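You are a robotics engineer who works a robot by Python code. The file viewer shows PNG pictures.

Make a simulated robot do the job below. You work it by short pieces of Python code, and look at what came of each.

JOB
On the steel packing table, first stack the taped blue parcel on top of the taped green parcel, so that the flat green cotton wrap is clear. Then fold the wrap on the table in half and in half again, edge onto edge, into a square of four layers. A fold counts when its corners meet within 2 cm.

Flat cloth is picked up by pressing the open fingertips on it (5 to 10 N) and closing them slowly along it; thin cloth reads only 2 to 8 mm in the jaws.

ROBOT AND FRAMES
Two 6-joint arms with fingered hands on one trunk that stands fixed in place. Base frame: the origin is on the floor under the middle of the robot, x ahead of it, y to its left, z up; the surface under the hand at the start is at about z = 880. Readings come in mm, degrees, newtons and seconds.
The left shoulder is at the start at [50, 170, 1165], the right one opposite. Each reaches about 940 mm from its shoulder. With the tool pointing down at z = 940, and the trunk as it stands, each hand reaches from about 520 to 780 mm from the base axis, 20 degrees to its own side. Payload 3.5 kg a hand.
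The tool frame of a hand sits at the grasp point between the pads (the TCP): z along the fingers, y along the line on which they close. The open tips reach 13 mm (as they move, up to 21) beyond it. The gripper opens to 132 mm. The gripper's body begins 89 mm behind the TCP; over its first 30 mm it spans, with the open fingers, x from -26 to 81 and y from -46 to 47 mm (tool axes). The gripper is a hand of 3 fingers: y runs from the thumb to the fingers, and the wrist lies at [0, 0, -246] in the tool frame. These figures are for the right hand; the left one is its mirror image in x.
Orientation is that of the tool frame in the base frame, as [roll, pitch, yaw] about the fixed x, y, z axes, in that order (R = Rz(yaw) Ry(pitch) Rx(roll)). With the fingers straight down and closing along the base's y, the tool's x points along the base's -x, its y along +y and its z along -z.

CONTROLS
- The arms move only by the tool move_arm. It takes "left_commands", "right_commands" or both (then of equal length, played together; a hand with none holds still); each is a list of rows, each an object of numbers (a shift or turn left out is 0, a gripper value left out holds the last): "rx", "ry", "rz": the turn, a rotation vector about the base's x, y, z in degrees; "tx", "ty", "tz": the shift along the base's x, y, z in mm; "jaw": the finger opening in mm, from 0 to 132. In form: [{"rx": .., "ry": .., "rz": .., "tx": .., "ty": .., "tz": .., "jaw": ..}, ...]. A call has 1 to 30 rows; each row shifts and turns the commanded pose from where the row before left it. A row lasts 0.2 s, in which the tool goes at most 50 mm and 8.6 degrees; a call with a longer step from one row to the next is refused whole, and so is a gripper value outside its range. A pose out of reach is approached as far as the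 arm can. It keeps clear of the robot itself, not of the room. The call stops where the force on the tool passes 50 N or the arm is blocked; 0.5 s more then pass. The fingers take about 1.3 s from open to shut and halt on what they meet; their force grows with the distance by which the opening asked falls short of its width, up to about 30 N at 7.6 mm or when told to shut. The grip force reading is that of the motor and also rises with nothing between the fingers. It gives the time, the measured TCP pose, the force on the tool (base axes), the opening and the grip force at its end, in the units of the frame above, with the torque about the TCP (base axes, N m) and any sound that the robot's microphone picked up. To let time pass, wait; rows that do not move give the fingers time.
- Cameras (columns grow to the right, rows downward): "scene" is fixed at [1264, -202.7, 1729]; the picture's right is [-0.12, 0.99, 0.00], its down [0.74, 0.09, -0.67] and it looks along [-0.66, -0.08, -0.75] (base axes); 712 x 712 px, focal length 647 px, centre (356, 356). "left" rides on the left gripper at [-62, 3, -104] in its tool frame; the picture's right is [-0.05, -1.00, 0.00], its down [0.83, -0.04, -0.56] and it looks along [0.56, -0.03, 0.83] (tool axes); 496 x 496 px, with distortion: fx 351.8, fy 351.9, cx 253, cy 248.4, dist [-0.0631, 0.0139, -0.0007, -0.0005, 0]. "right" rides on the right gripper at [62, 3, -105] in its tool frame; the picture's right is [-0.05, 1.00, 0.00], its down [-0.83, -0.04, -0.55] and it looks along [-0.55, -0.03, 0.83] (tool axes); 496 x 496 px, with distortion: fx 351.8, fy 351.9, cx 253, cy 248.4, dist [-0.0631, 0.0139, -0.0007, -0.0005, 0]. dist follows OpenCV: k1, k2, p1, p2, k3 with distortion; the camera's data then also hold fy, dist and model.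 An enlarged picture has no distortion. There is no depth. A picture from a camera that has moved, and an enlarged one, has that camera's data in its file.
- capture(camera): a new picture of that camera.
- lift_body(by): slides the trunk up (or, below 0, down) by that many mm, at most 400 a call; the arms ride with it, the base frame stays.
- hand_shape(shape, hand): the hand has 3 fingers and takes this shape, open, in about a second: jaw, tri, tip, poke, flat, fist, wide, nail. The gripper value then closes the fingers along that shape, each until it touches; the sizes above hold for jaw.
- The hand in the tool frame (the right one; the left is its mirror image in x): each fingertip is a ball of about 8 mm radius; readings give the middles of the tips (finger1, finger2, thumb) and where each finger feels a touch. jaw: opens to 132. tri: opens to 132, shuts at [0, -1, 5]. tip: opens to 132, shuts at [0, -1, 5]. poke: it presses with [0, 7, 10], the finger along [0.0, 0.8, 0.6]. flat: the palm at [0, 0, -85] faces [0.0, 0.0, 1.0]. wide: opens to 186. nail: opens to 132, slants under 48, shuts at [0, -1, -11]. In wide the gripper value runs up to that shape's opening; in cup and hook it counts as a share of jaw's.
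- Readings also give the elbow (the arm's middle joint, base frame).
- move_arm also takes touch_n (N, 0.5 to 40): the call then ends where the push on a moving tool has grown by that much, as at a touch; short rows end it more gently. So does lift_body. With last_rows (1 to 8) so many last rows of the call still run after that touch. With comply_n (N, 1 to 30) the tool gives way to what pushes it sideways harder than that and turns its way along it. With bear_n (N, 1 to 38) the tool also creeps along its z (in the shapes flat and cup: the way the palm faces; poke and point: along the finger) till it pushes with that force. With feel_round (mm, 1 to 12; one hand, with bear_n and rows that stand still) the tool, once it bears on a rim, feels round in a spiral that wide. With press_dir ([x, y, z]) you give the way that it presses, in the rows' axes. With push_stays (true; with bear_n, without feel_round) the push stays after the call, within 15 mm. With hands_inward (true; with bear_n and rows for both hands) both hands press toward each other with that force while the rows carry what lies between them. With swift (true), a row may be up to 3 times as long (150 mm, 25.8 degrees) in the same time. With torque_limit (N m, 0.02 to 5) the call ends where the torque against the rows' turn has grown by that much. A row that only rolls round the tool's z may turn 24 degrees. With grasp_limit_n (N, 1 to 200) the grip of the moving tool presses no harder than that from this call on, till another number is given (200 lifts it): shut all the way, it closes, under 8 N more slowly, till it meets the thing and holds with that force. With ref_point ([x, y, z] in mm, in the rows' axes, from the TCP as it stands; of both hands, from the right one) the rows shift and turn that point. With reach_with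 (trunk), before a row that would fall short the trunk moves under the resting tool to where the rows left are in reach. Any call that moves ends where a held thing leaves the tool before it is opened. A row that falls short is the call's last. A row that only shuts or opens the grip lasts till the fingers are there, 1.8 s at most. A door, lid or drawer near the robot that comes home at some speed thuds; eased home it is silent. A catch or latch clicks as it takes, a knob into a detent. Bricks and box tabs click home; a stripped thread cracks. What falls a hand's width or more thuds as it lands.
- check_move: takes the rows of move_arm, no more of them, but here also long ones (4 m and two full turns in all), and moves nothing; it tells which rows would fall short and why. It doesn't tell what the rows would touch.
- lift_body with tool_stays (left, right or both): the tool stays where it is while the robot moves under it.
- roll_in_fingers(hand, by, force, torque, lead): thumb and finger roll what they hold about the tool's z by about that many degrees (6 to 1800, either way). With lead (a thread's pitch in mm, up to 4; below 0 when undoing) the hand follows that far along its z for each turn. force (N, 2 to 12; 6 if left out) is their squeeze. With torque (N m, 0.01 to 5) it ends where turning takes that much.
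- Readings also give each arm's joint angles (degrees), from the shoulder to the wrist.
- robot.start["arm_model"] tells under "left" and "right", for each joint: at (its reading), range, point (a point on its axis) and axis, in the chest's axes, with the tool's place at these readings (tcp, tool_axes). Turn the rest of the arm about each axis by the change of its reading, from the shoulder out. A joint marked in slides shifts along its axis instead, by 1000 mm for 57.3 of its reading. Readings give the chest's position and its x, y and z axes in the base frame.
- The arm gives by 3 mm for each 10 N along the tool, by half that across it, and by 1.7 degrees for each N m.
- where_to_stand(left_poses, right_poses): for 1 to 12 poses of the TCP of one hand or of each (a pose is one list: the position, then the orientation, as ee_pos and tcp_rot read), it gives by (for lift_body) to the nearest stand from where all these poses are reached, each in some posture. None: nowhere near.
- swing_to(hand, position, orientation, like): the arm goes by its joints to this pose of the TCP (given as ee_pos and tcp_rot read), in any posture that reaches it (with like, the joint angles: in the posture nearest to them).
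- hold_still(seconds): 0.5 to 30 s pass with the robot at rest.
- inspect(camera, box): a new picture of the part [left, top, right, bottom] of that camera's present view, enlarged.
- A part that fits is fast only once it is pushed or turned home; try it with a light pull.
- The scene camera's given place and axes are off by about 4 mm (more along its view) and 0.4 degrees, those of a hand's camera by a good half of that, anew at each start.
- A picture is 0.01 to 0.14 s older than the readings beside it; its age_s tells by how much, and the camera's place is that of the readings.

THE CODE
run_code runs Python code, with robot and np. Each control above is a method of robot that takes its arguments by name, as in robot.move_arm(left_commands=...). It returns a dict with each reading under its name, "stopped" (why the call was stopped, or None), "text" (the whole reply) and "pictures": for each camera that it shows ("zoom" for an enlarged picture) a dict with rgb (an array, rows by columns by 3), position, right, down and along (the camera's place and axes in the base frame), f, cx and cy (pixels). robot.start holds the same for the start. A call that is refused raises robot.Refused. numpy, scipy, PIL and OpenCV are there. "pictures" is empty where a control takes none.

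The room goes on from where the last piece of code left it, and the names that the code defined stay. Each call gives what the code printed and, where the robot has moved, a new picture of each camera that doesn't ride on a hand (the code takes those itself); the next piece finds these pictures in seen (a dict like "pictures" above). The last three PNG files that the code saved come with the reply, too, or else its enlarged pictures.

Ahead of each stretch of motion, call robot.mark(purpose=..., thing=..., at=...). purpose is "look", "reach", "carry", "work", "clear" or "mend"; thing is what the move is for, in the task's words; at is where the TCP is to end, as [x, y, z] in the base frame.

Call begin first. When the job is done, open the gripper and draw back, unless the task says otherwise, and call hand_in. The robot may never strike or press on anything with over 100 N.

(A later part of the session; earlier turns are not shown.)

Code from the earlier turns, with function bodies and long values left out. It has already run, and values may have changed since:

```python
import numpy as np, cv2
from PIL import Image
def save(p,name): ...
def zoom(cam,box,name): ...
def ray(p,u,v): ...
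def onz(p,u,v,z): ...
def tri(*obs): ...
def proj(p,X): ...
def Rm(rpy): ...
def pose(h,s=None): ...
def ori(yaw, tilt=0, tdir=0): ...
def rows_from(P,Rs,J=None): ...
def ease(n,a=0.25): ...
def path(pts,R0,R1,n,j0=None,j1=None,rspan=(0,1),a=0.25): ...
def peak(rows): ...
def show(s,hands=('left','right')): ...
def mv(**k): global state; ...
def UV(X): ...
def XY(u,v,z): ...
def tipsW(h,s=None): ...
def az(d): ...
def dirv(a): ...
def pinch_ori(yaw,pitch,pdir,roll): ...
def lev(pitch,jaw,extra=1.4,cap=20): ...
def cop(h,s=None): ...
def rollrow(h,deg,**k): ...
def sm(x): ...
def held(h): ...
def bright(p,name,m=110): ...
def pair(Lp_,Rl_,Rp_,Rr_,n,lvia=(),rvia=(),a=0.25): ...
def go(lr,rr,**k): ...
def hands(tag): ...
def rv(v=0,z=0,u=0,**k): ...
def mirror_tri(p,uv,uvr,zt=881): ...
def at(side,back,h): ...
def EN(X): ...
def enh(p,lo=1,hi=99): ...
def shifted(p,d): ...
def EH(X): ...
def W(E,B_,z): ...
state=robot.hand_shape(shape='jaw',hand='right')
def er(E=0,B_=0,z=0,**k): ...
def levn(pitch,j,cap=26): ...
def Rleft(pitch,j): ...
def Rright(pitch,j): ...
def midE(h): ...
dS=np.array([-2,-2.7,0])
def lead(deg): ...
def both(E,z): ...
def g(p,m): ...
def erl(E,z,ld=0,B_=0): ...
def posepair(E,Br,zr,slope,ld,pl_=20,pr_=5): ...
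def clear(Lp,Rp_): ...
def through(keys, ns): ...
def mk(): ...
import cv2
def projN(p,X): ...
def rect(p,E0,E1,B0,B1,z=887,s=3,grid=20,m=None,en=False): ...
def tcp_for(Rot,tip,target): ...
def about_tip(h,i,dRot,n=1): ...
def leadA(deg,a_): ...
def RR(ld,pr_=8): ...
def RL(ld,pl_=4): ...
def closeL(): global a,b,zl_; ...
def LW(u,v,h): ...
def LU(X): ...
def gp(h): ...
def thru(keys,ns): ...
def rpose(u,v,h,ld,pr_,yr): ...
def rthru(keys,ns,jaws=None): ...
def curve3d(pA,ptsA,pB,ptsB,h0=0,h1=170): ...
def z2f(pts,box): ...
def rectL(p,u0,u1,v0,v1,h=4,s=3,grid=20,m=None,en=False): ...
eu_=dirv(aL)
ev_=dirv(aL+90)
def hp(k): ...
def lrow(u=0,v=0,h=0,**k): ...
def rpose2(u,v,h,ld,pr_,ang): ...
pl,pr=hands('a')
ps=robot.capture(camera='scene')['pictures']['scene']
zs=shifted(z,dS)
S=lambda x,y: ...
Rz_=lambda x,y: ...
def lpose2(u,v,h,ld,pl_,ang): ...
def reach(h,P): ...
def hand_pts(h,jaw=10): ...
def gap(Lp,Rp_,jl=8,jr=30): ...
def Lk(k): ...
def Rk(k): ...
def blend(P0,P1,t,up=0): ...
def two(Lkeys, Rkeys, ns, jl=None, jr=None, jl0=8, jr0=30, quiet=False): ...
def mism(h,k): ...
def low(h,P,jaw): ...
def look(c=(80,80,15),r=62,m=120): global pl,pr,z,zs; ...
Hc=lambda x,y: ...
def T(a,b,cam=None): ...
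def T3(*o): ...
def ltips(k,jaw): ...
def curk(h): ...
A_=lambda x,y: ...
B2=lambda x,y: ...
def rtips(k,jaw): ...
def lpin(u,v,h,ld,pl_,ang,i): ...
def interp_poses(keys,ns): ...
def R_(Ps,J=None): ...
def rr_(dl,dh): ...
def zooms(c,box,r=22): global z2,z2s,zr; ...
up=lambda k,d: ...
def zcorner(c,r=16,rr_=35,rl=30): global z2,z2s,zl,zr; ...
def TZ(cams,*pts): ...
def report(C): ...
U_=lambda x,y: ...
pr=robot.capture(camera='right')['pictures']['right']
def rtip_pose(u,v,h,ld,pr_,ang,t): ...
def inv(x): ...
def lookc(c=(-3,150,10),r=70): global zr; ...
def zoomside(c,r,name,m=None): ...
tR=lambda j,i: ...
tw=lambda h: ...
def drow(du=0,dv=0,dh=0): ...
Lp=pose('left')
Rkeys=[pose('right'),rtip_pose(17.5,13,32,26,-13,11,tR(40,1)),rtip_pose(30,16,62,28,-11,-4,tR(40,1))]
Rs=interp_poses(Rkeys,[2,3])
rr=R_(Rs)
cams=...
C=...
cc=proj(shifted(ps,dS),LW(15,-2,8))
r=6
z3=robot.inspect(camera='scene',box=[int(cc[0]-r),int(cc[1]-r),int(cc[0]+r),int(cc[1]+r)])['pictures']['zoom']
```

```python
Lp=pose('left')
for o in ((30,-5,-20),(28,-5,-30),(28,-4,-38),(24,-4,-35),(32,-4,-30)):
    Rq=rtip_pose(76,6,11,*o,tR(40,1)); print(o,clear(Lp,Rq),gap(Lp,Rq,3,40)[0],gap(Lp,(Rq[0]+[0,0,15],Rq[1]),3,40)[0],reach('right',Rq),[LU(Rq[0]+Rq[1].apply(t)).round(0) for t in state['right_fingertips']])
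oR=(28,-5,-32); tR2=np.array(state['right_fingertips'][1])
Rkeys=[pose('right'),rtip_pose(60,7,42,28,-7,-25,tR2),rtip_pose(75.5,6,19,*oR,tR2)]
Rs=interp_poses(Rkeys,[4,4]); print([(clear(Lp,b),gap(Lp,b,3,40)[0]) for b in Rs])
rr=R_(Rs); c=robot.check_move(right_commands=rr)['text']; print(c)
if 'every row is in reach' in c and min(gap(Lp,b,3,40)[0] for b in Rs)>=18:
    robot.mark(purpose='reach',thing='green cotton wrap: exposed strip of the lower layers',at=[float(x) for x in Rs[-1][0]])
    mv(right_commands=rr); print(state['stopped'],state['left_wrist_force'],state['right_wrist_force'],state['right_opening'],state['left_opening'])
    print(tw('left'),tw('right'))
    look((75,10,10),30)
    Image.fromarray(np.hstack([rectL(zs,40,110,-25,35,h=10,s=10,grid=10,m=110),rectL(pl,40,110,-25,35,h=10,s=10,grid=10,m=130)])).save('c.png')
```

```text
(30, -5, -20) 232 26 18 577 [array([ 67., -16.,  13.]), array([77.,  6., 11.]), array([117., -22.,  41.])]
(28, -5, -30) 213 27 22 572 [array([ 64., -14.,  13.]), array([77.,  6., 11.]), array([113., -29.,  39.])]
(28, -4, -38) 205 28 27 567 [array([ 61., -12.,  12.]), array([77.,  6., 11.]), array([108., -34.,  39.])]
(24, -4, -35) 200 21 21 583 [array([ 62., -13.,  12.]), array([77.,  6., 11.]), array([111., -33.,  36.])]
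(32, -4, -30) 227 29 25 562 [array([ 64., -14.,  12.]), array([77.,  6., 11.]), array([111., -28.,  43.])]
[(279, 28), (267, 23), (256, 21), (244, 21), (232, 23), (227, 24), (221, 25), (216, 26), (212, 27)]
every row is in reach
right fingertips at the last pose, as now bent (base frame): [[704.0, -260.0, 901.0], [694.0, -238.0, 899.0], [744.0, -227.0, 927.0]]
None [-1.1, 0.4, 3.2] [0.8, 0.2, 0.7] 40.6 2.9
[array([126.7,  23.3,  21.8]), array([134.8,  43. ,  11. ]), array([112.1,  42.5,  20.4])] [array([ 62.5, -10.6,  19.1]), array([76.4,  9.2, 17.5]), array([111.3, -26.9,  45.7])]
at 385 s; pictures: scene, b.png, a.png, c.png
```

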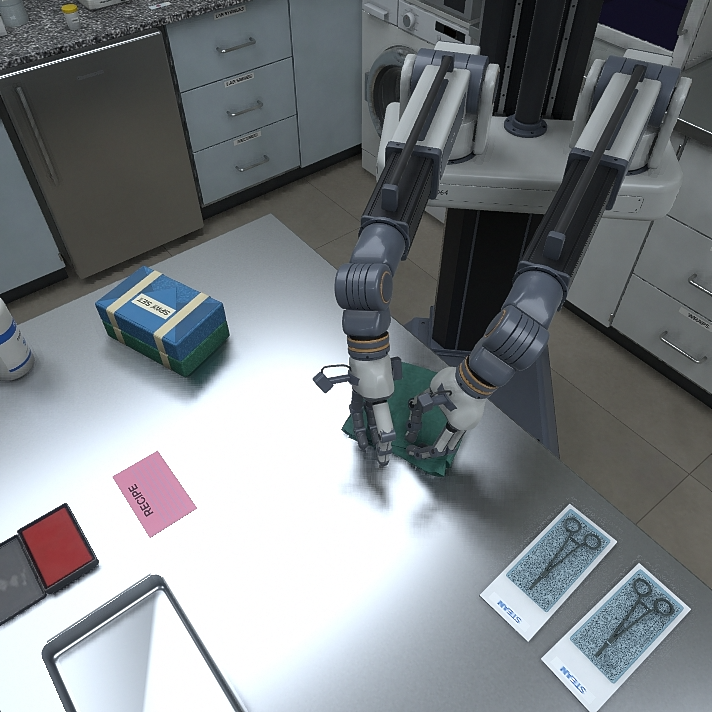

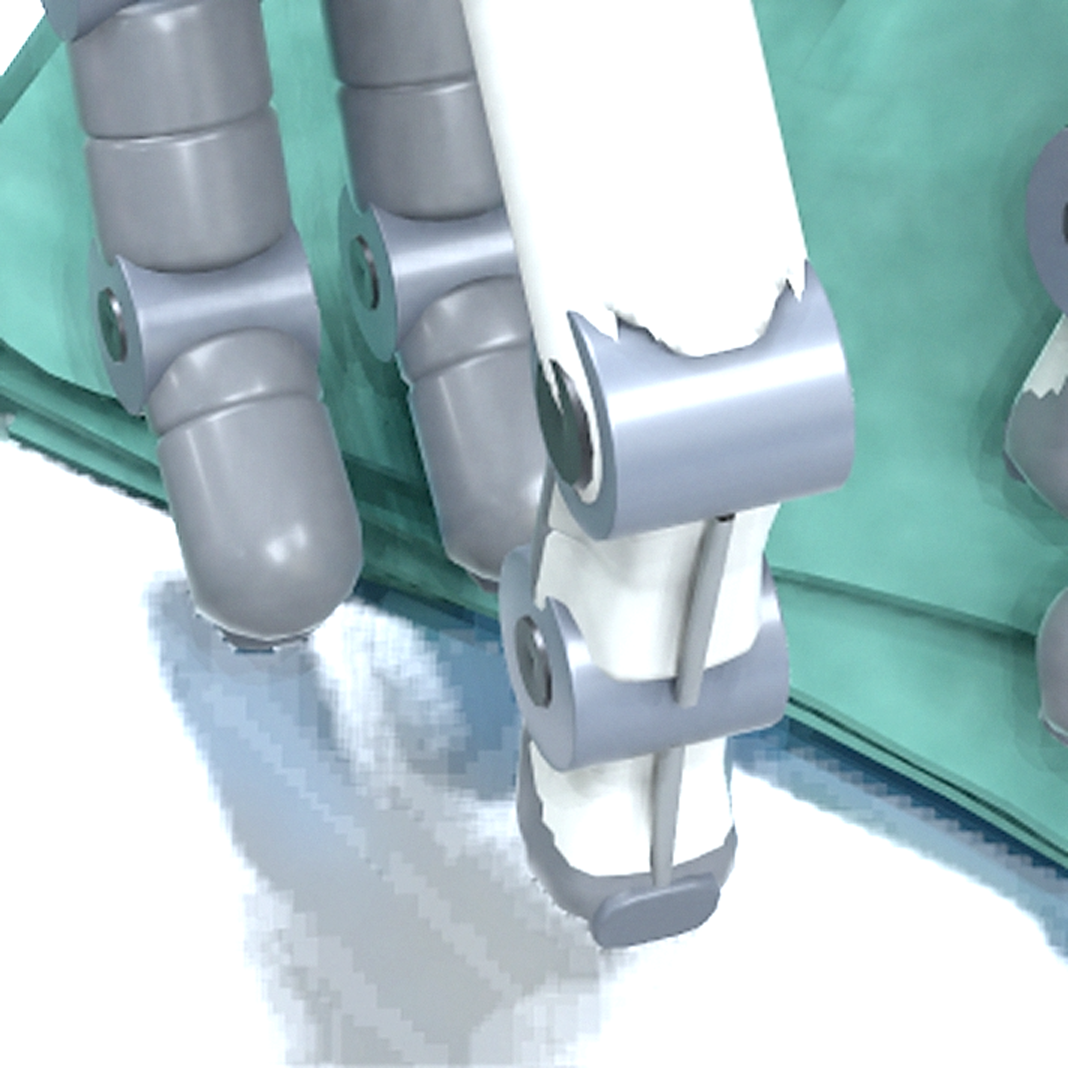

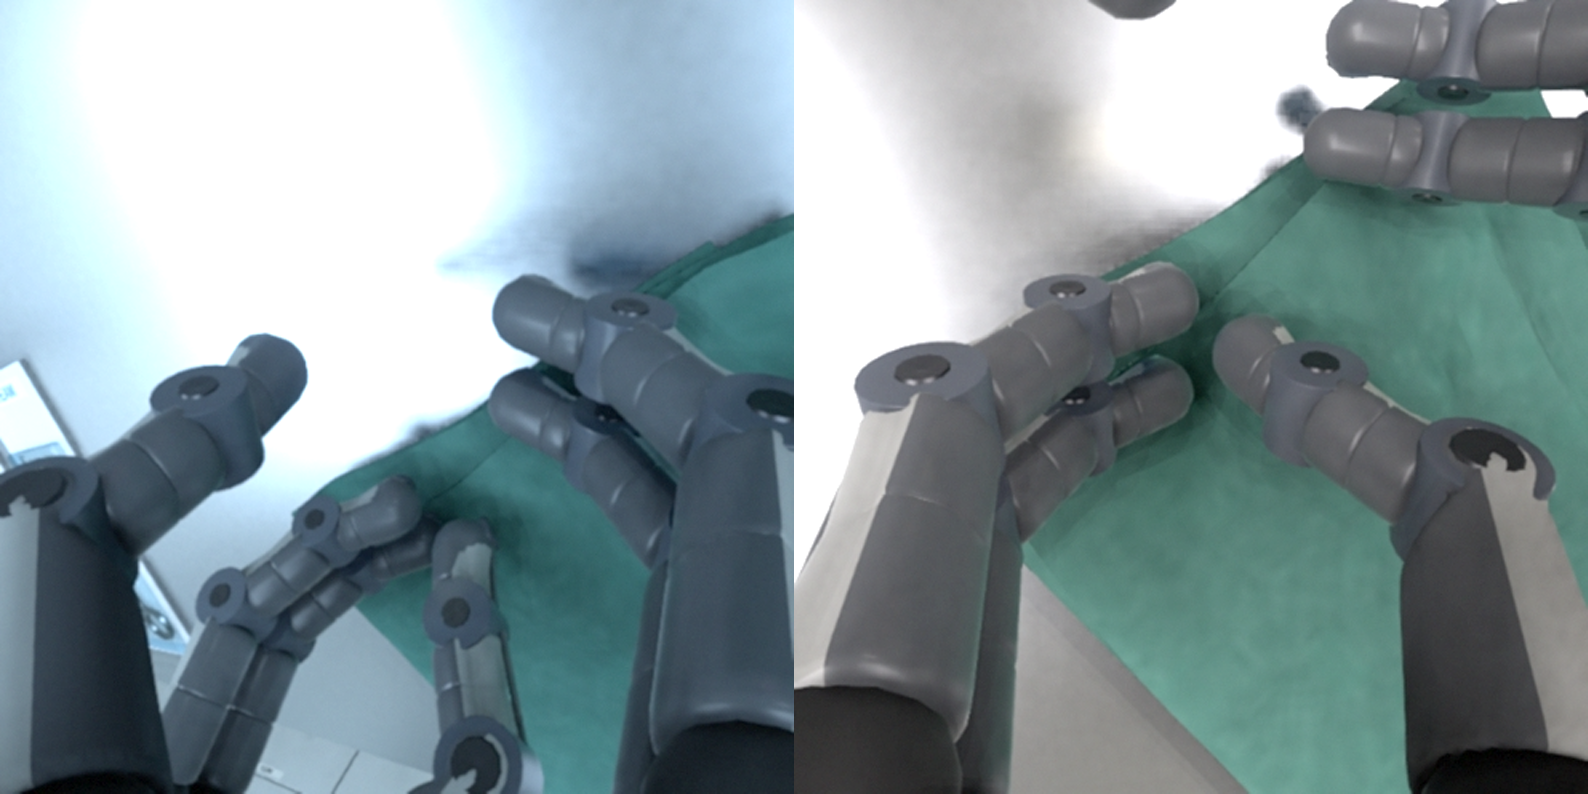

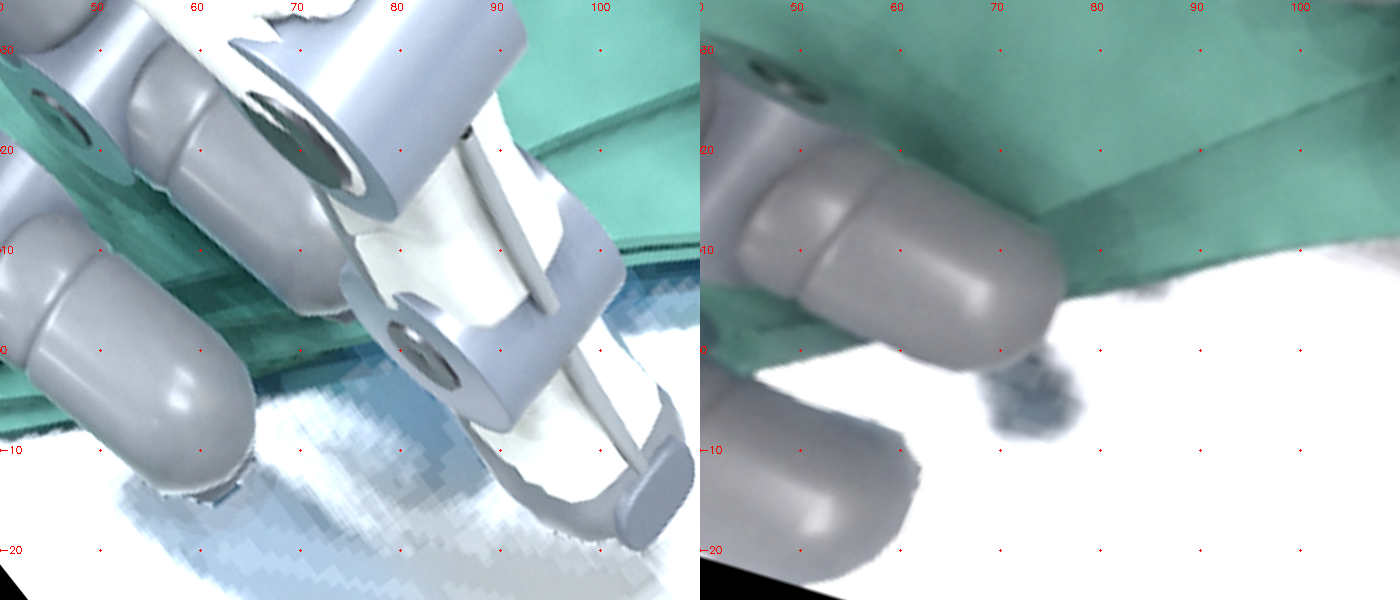

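```python
robot.mark(purpose='work',thing='green cotton wrap: hold the lower layers',at=[float(x) for x in pose('right')[0]+eu_*2+[0,0,-8]])
mv(right_commands=[drow(1.5,-0.3,-2),drow(0.7,0,-2),{},{},{},{}],bear_n=5,push_stays=True,press_dir=[0,0,-1]); print(state['right_wrist_force'],state['left_wrist_force'],state['right_opening'],state['left_opening'])
print(tw('left'),tw('right'))
look((50,10,10),35)
im0,cams0=zcorner((20,-2,8),r=12,rr_=35,rl=30); Image.fromarray(im0[:,:1200]).save('c.png')
```

```text
[-1.4, -1.3, 3.0] [-0.5, -0.4, 3.5] 40.1 3.2
[array([126.6,  23.4,  22. ]), array([134.7,  43.1,  11.2]), array([112. ,  42.7,  20.6])] [array([ 64.4, -11.3,  10.4]), array([78.7,  8.3, 10. ]), array([113.3, -27.6,  36.9])]
at 387 s; pictures: scene, b.png, a.png, c.png
```

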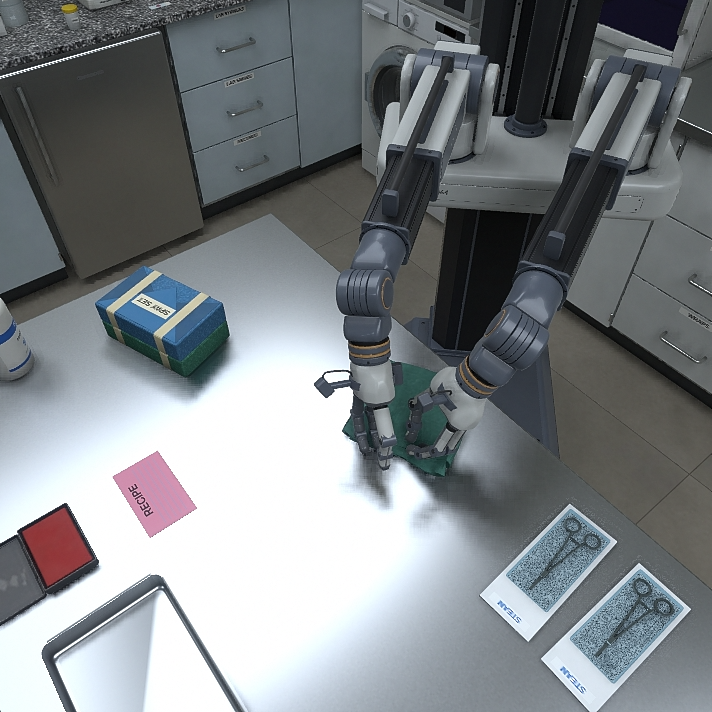

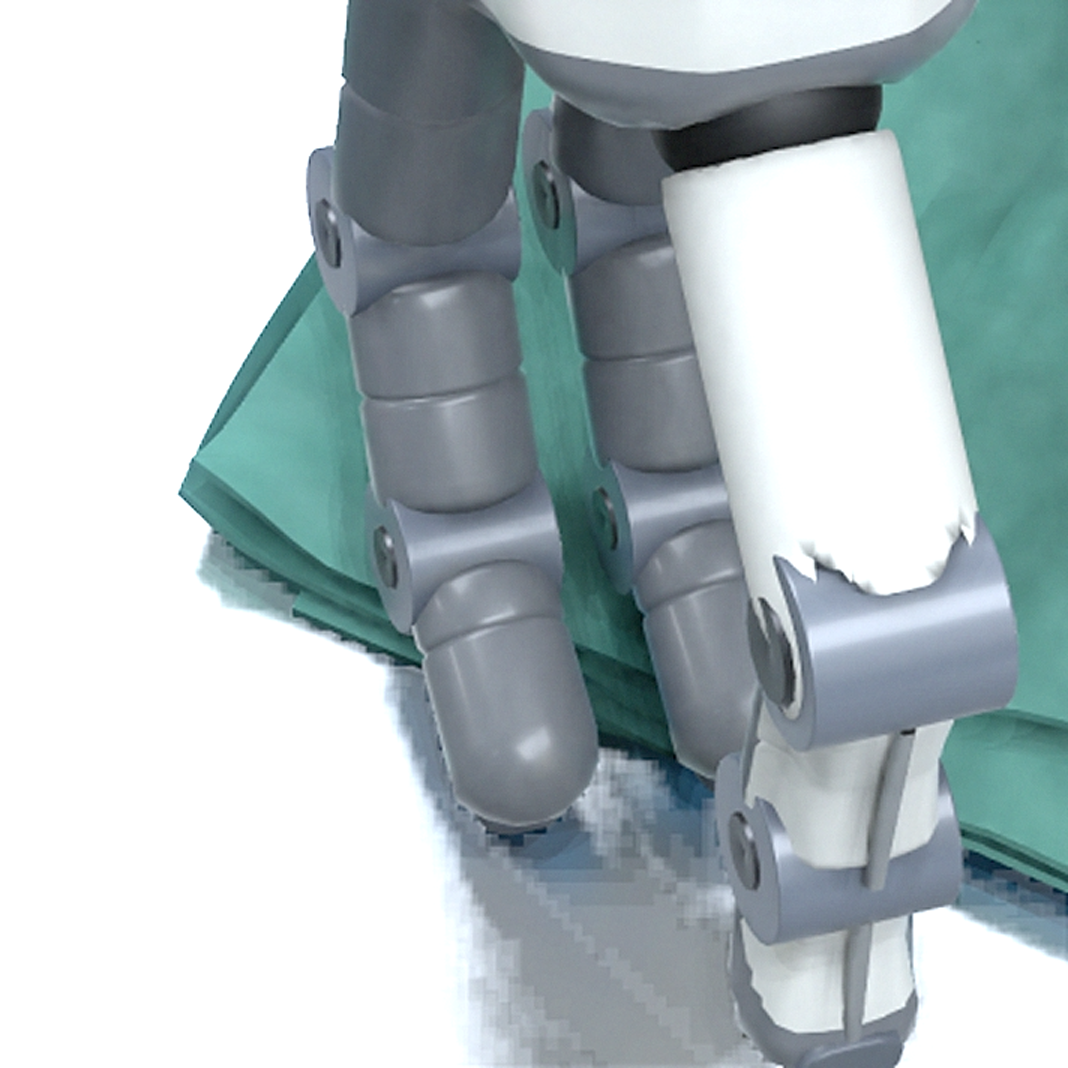

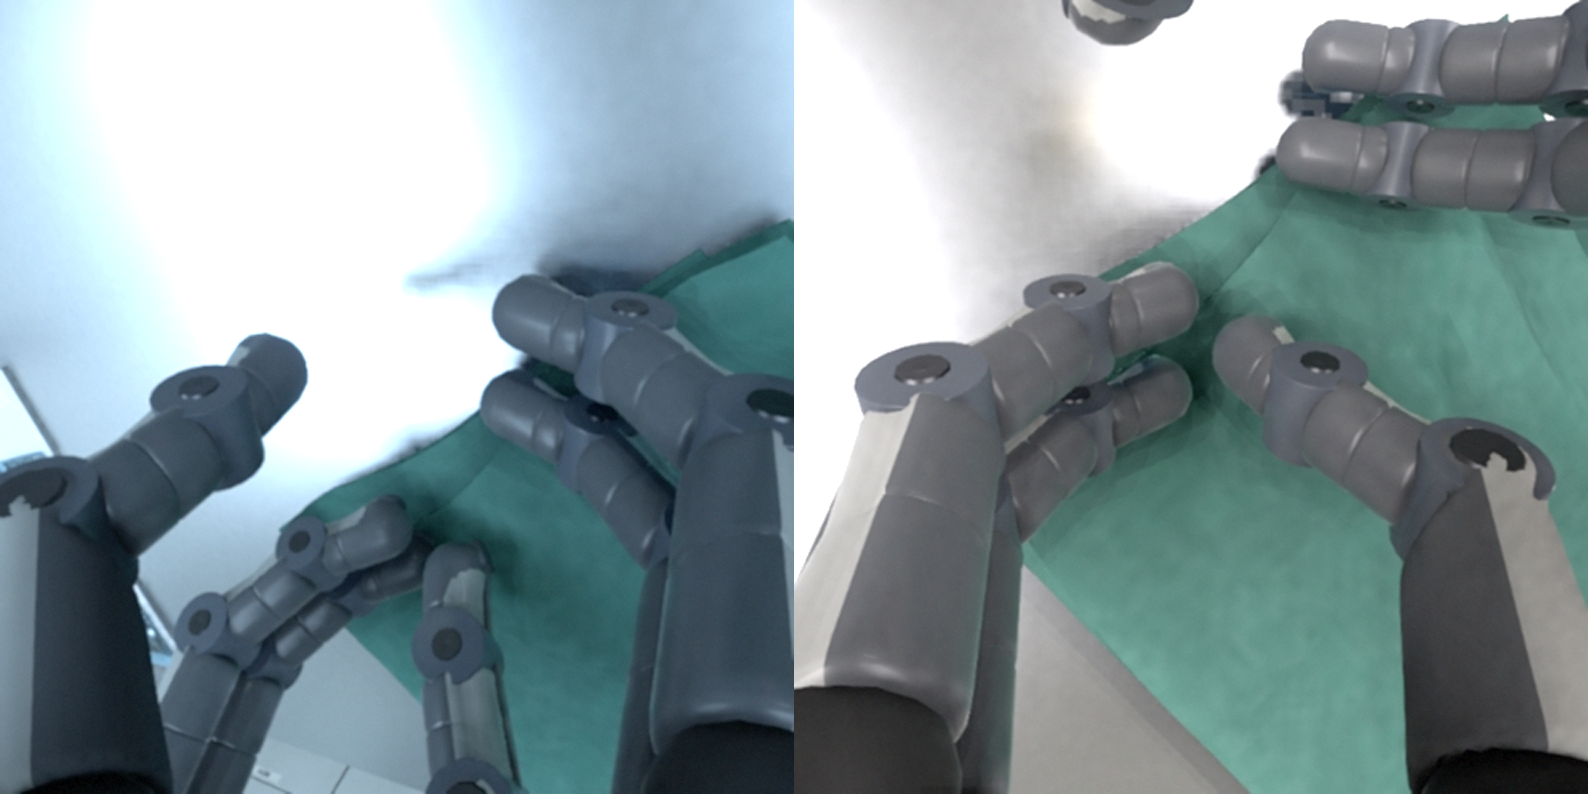

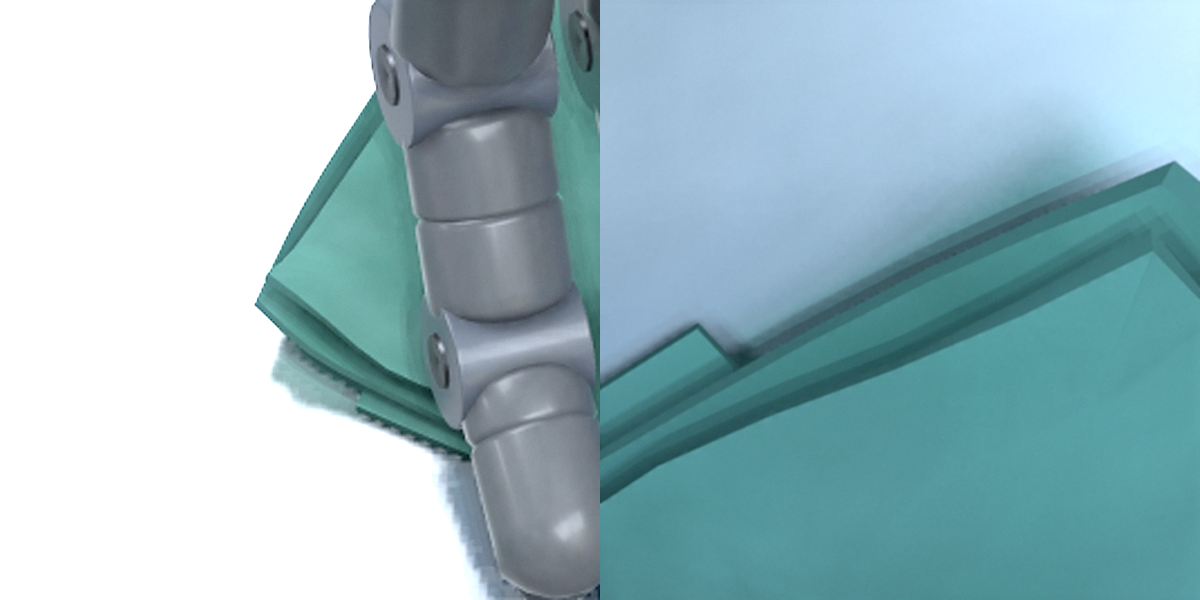

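```python
robot.mark(purpose='work',thing='green cotton wrap: stroke the top layer toward the fold',at=[float(x) for x in pose('left')[0]+eu_*8+ev_*2])
dd=np.array([0.96,0.28])
mv(left_commands=[drow(*(dd*1.0),0.4),drow(*(dd*2.5)),drow(*(dd*3)),drow(*(dd*1.8)),{}],bear_n=1.8,press_dir=[0,0,-1]); print(state['stopped'],state['left_wrist_force'],state['right_wrist_force'],state['right_opening'],state['left_opening'])
print(tw('left'),tw('right'))
look((90,50,10),62)
im,cams=zcorner((20,-2,8),r=12,rr_=35,rl=30); Image.fromarray(im[:,:1200]).save('c.png')
```

```text
None [0.0, -0.1, 1.0] [0.3, 0.4, 5.9] 40.5 3.7
[array([134.9,  26.7,  23.3]), array([142.7,  46.7,  11.2]), array([120.3,  46. ,  21.9])] [array([ 64.3, -11.3,  10.2]), array([78. ,  8. ,  9.2]), array([113.2, -27.6,  36.7])]
at 388 s; pictures: scene, b.png, a.png, c.png
```

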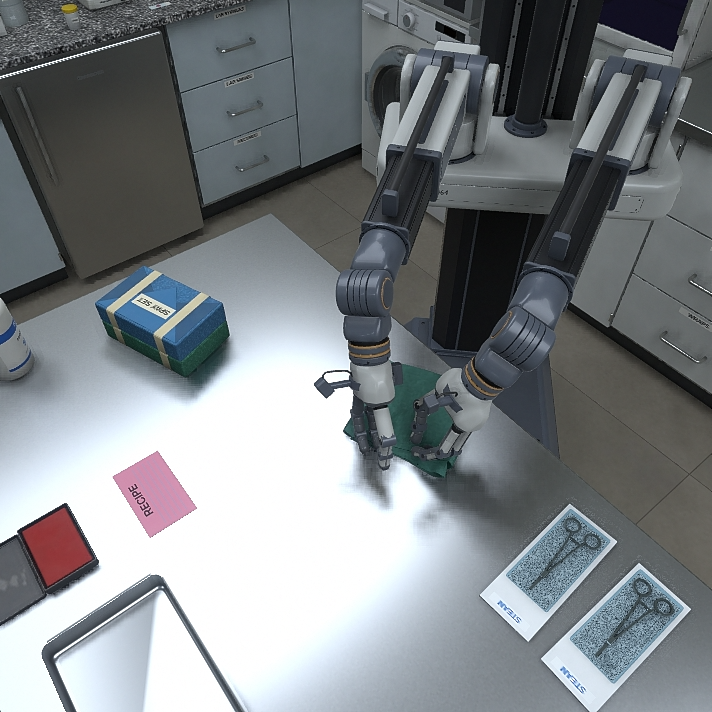

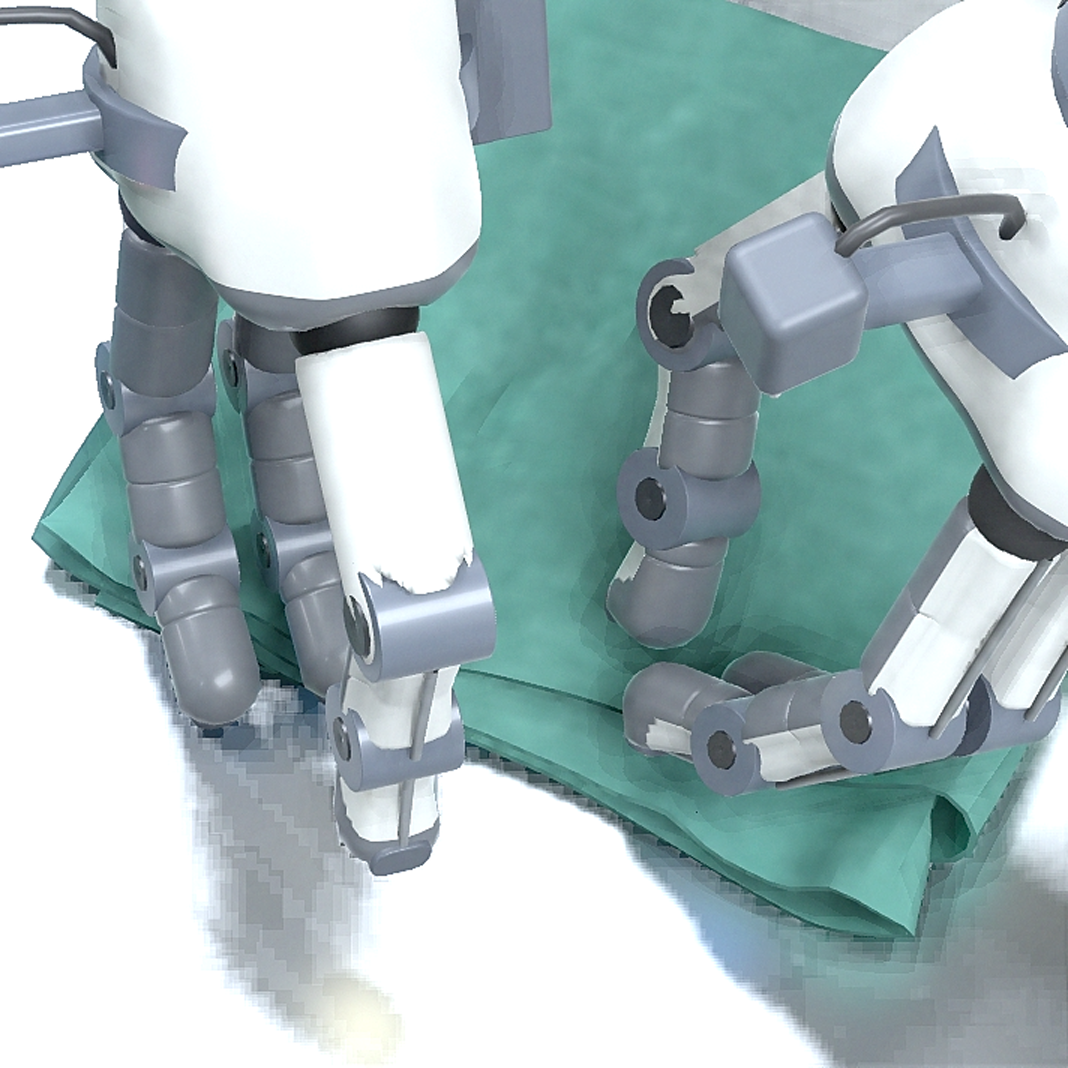

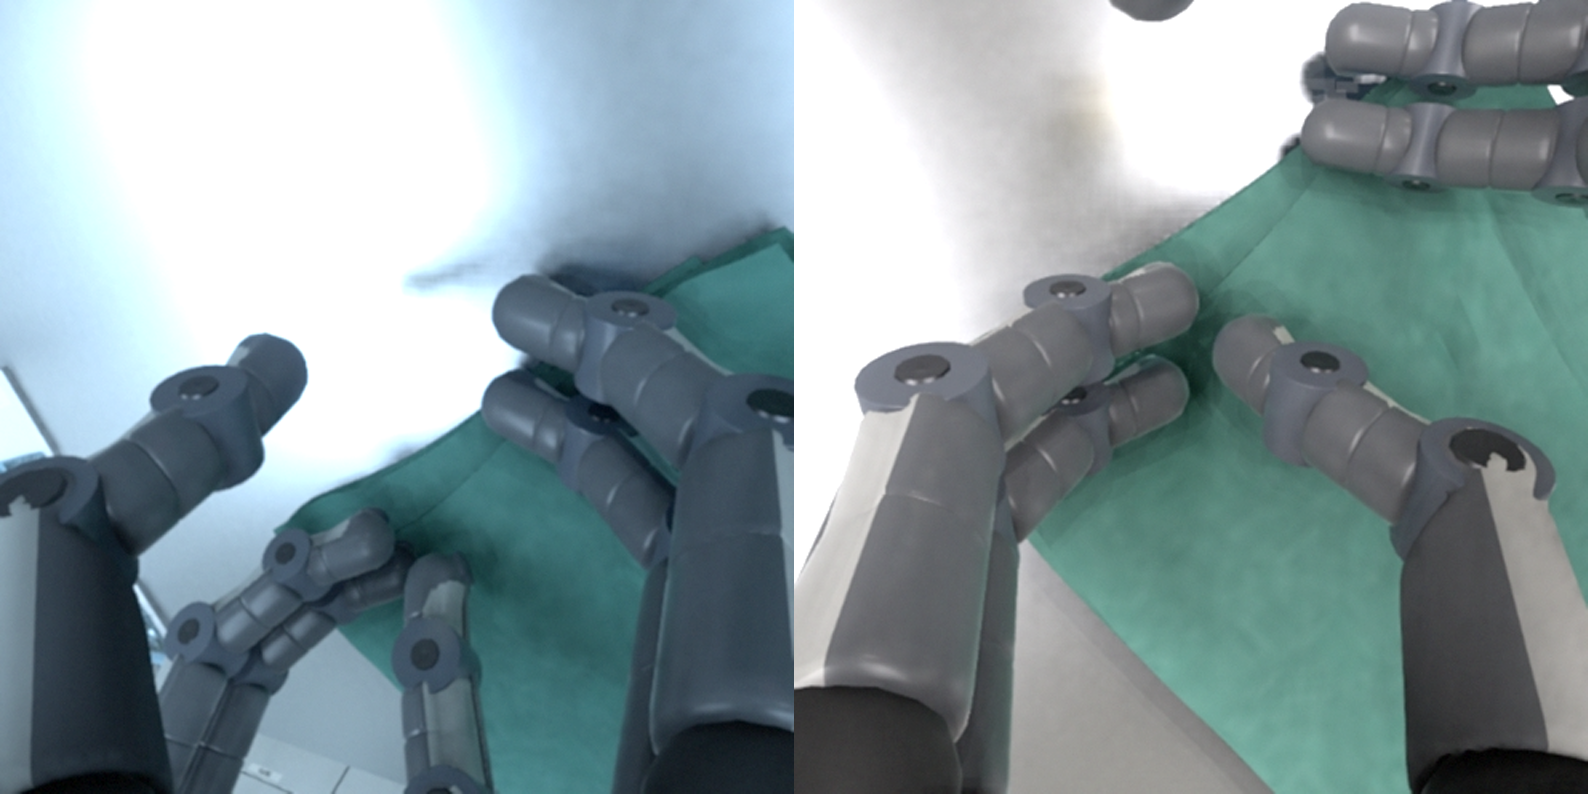

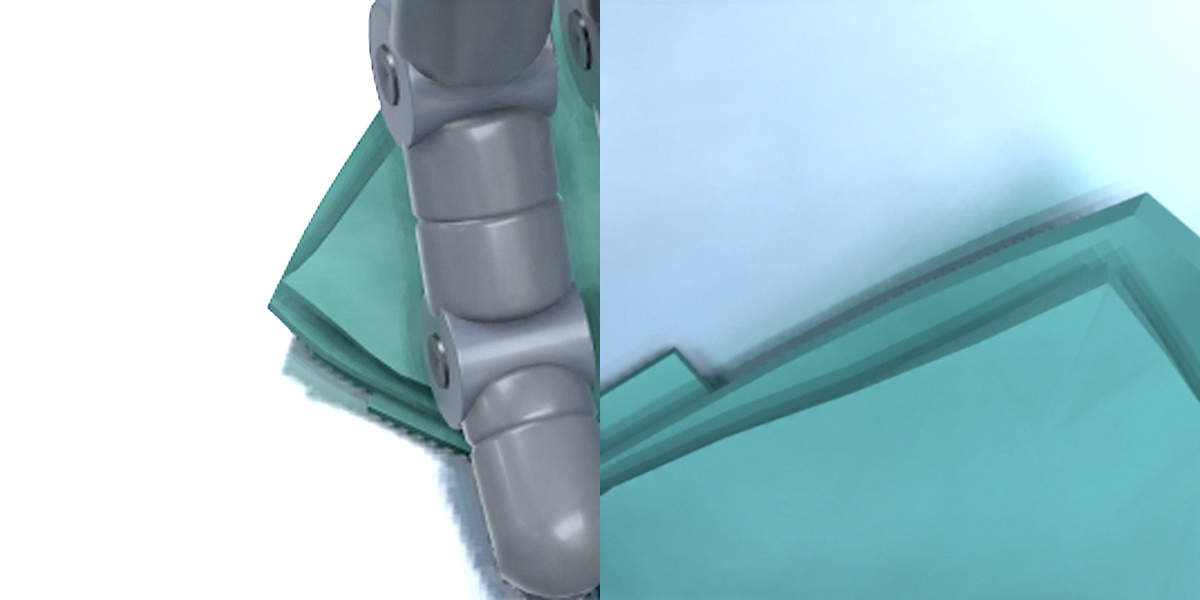

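```python
C0={'N':TZ(cams0,(357,405),(699,325),None),'R':TZ(cams0,(256,303),(1175,164),None),'L':TZ(cams0,(270,273),(1152,250),None)}; report(C0)
C={'N':TZ(cams,(368,407),(675,349),None),'R':TZ(cams,(268,305),(1146,195),None),'L':TZ(cams,(283,279),(1107,282),None)}; report(C)
a=robot.inspect(camera='left',box=[280,50,400,170])['pictures']['zoom']; b=robot.inspect(camera='right',box=[260,190,380,310])['pictures']['zoom']
Image.fromarray(np.hstack([cv2.resize(g(a,120),(800,800),interpolation=cv2.INTER_CUBIC),cv2.resize(g(b,110),(800,800),interpolation=cv2.INTER_CUBIC)])).save('a.png')
Image.fromarray(np.hstack([rectL(pl,40,140,-15,55,h=6,s=8,grid=10,m=130),rectL(pr,40,140,-15,55,h=6,s=8,grid=10,m=130)])).save('c.png')
```

```text
N (array([31.6, -6.8,  2.8]), [0.6, 0.6])
R (array([16.3, -6.4,  9.4]), [0.5, 0.5])
L (array([17.7, -5.4, 15.5]), [0.5, 0.5])
{'NR': 16.7, 'NL': 18.9, 'RL': 6.3}
N (array([32.7, -6. ,  2.5]), [0.7, 0.7])
R (array([17.3, -5.4,  8.8]), [0.5, 0.5])
L (array([19. , -4.6, 14.6]), [0.6, 0.6])
{'NR': 16.6, 'NL': 18.3, 'RL': 6.1}
at 388 s; pictures: a.png, c.png
```

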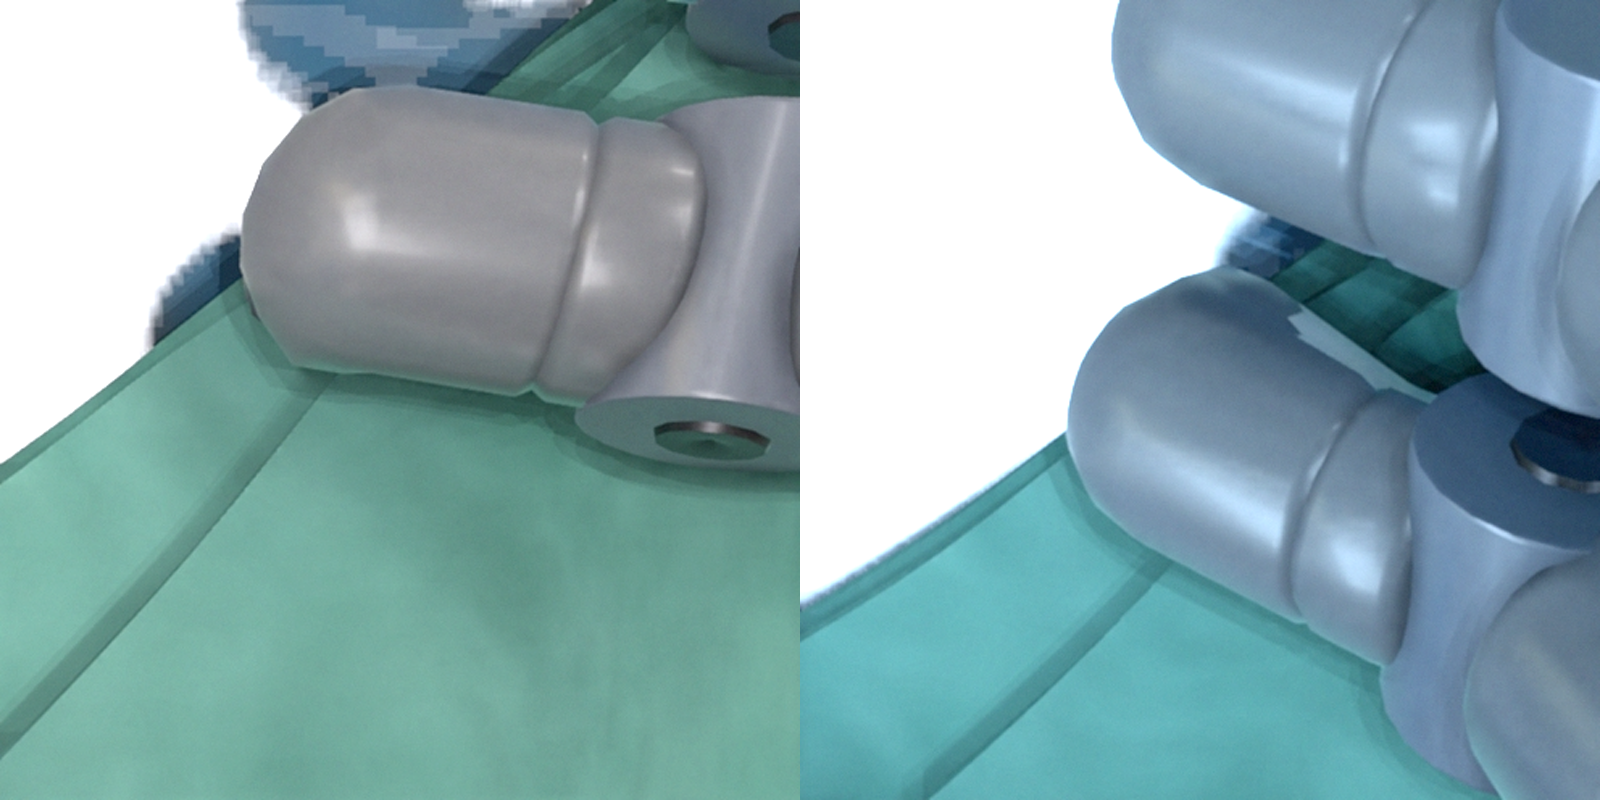

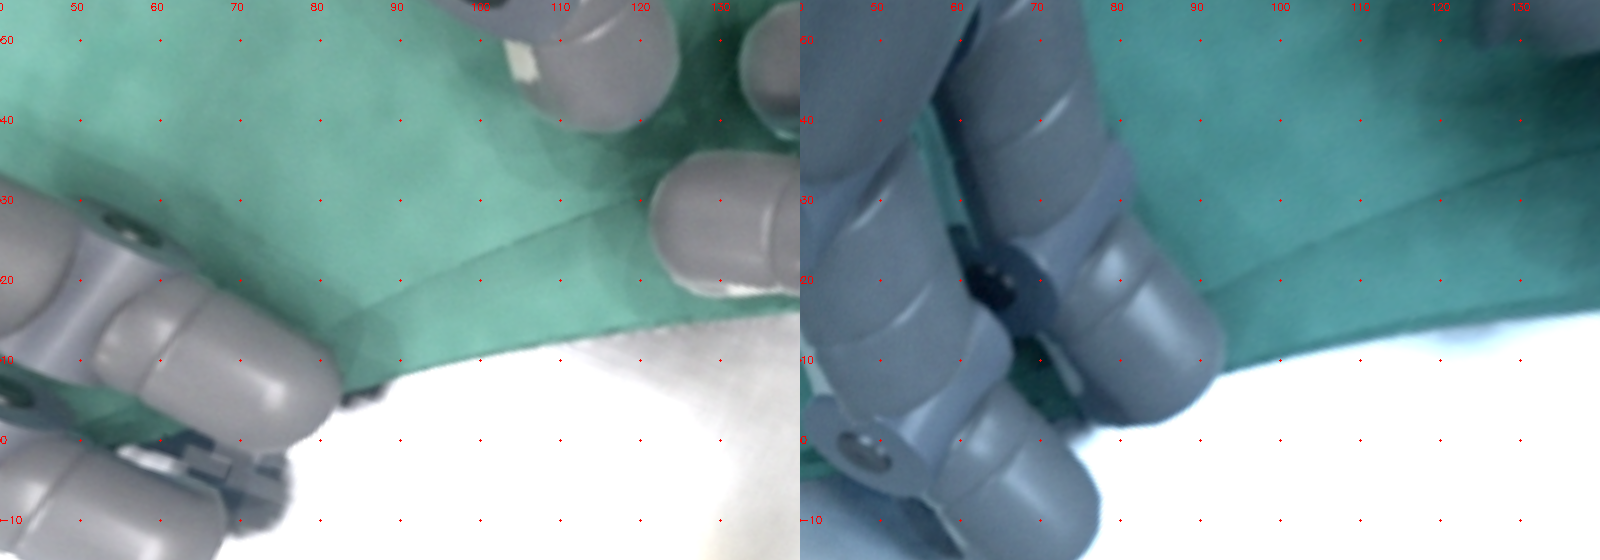

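```python
Lp=pose('left'); oR=(24,-12,5); tR2=tR(40,1)
Rkeys=[pose('right'),rtip_pose(76,8,32,28,-6,-30,tR2),rtip_pose(32,38,46,26,-9,-12,tR2),rtip_pose(2,62,27,*oR,tR2)]
Rs=interp_poses(Rkeys,[2,4,4]); print([(clear(Lp,b),gap(Lp,b,3,40)[0],reach('right',b)) for b in Rs])
rr=R_(Rs); c=robot.check_move(right_commands=rr)['text']; print(c)
if 'every row is in reach' in c and min(gap(Lp,b,3,40)[0] for b in Rs)>=18:
    robot.mark(purpose='reach',thing='green cotton wrap: exposed strip along the end edge',at=[float(x) for x in Rs[-1][0]])
    mv(right_commands=rr); print(state['stopped'],state['left_wrist_force'],state['right_wrist_force'],state['right_opening'],state['left_opening'])
    print(tw('left'),tw('right'))
    look((15,50,10),40)
    Image.fromarray(np.hstack([rectL(zs,-25,45,-15,110,h=7,s=7,grid=10,m=110),rectL(pr,-25,45,-15,110,h=7,s=7,grid=10,m=130),rectL(pl,-25,45,-15,110,h=7,s=7,grid=10,m=130)])).save('c.png')
```

```text
[(216, 34, 569), (217, 30, 567), (219, 26, 566), (228, 24, 564), (240, 22, 555), (253, 26, 544), (263, 34, 536), (271, 35, 529), (278, 31, 523), (285, 28, 519), (290, 27, 515)]
every row is in reach
right fingertips at the last pose, as now bent (base frame): [[631.0, -285.0, 911.0], [611.0, -272.0, 907.0], [644.0, -232.0, 933.0]]
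None [0.3, 0.6, 1.2] [-0.2, 0.2, -0.1] 40.5 3.2
[array([133.5,  24.5,  22. ]), array([141.3,  44.8,  11.4]), array([118.9,  43.7,  20.6])] [array([ 3.9, 36.5, 29.1]), array([ 3. , 59.9, 25.1]), array([55. , 52.6, 51.4])]
at 391 s; pictures: scene, b.png, a.png, c.png
```

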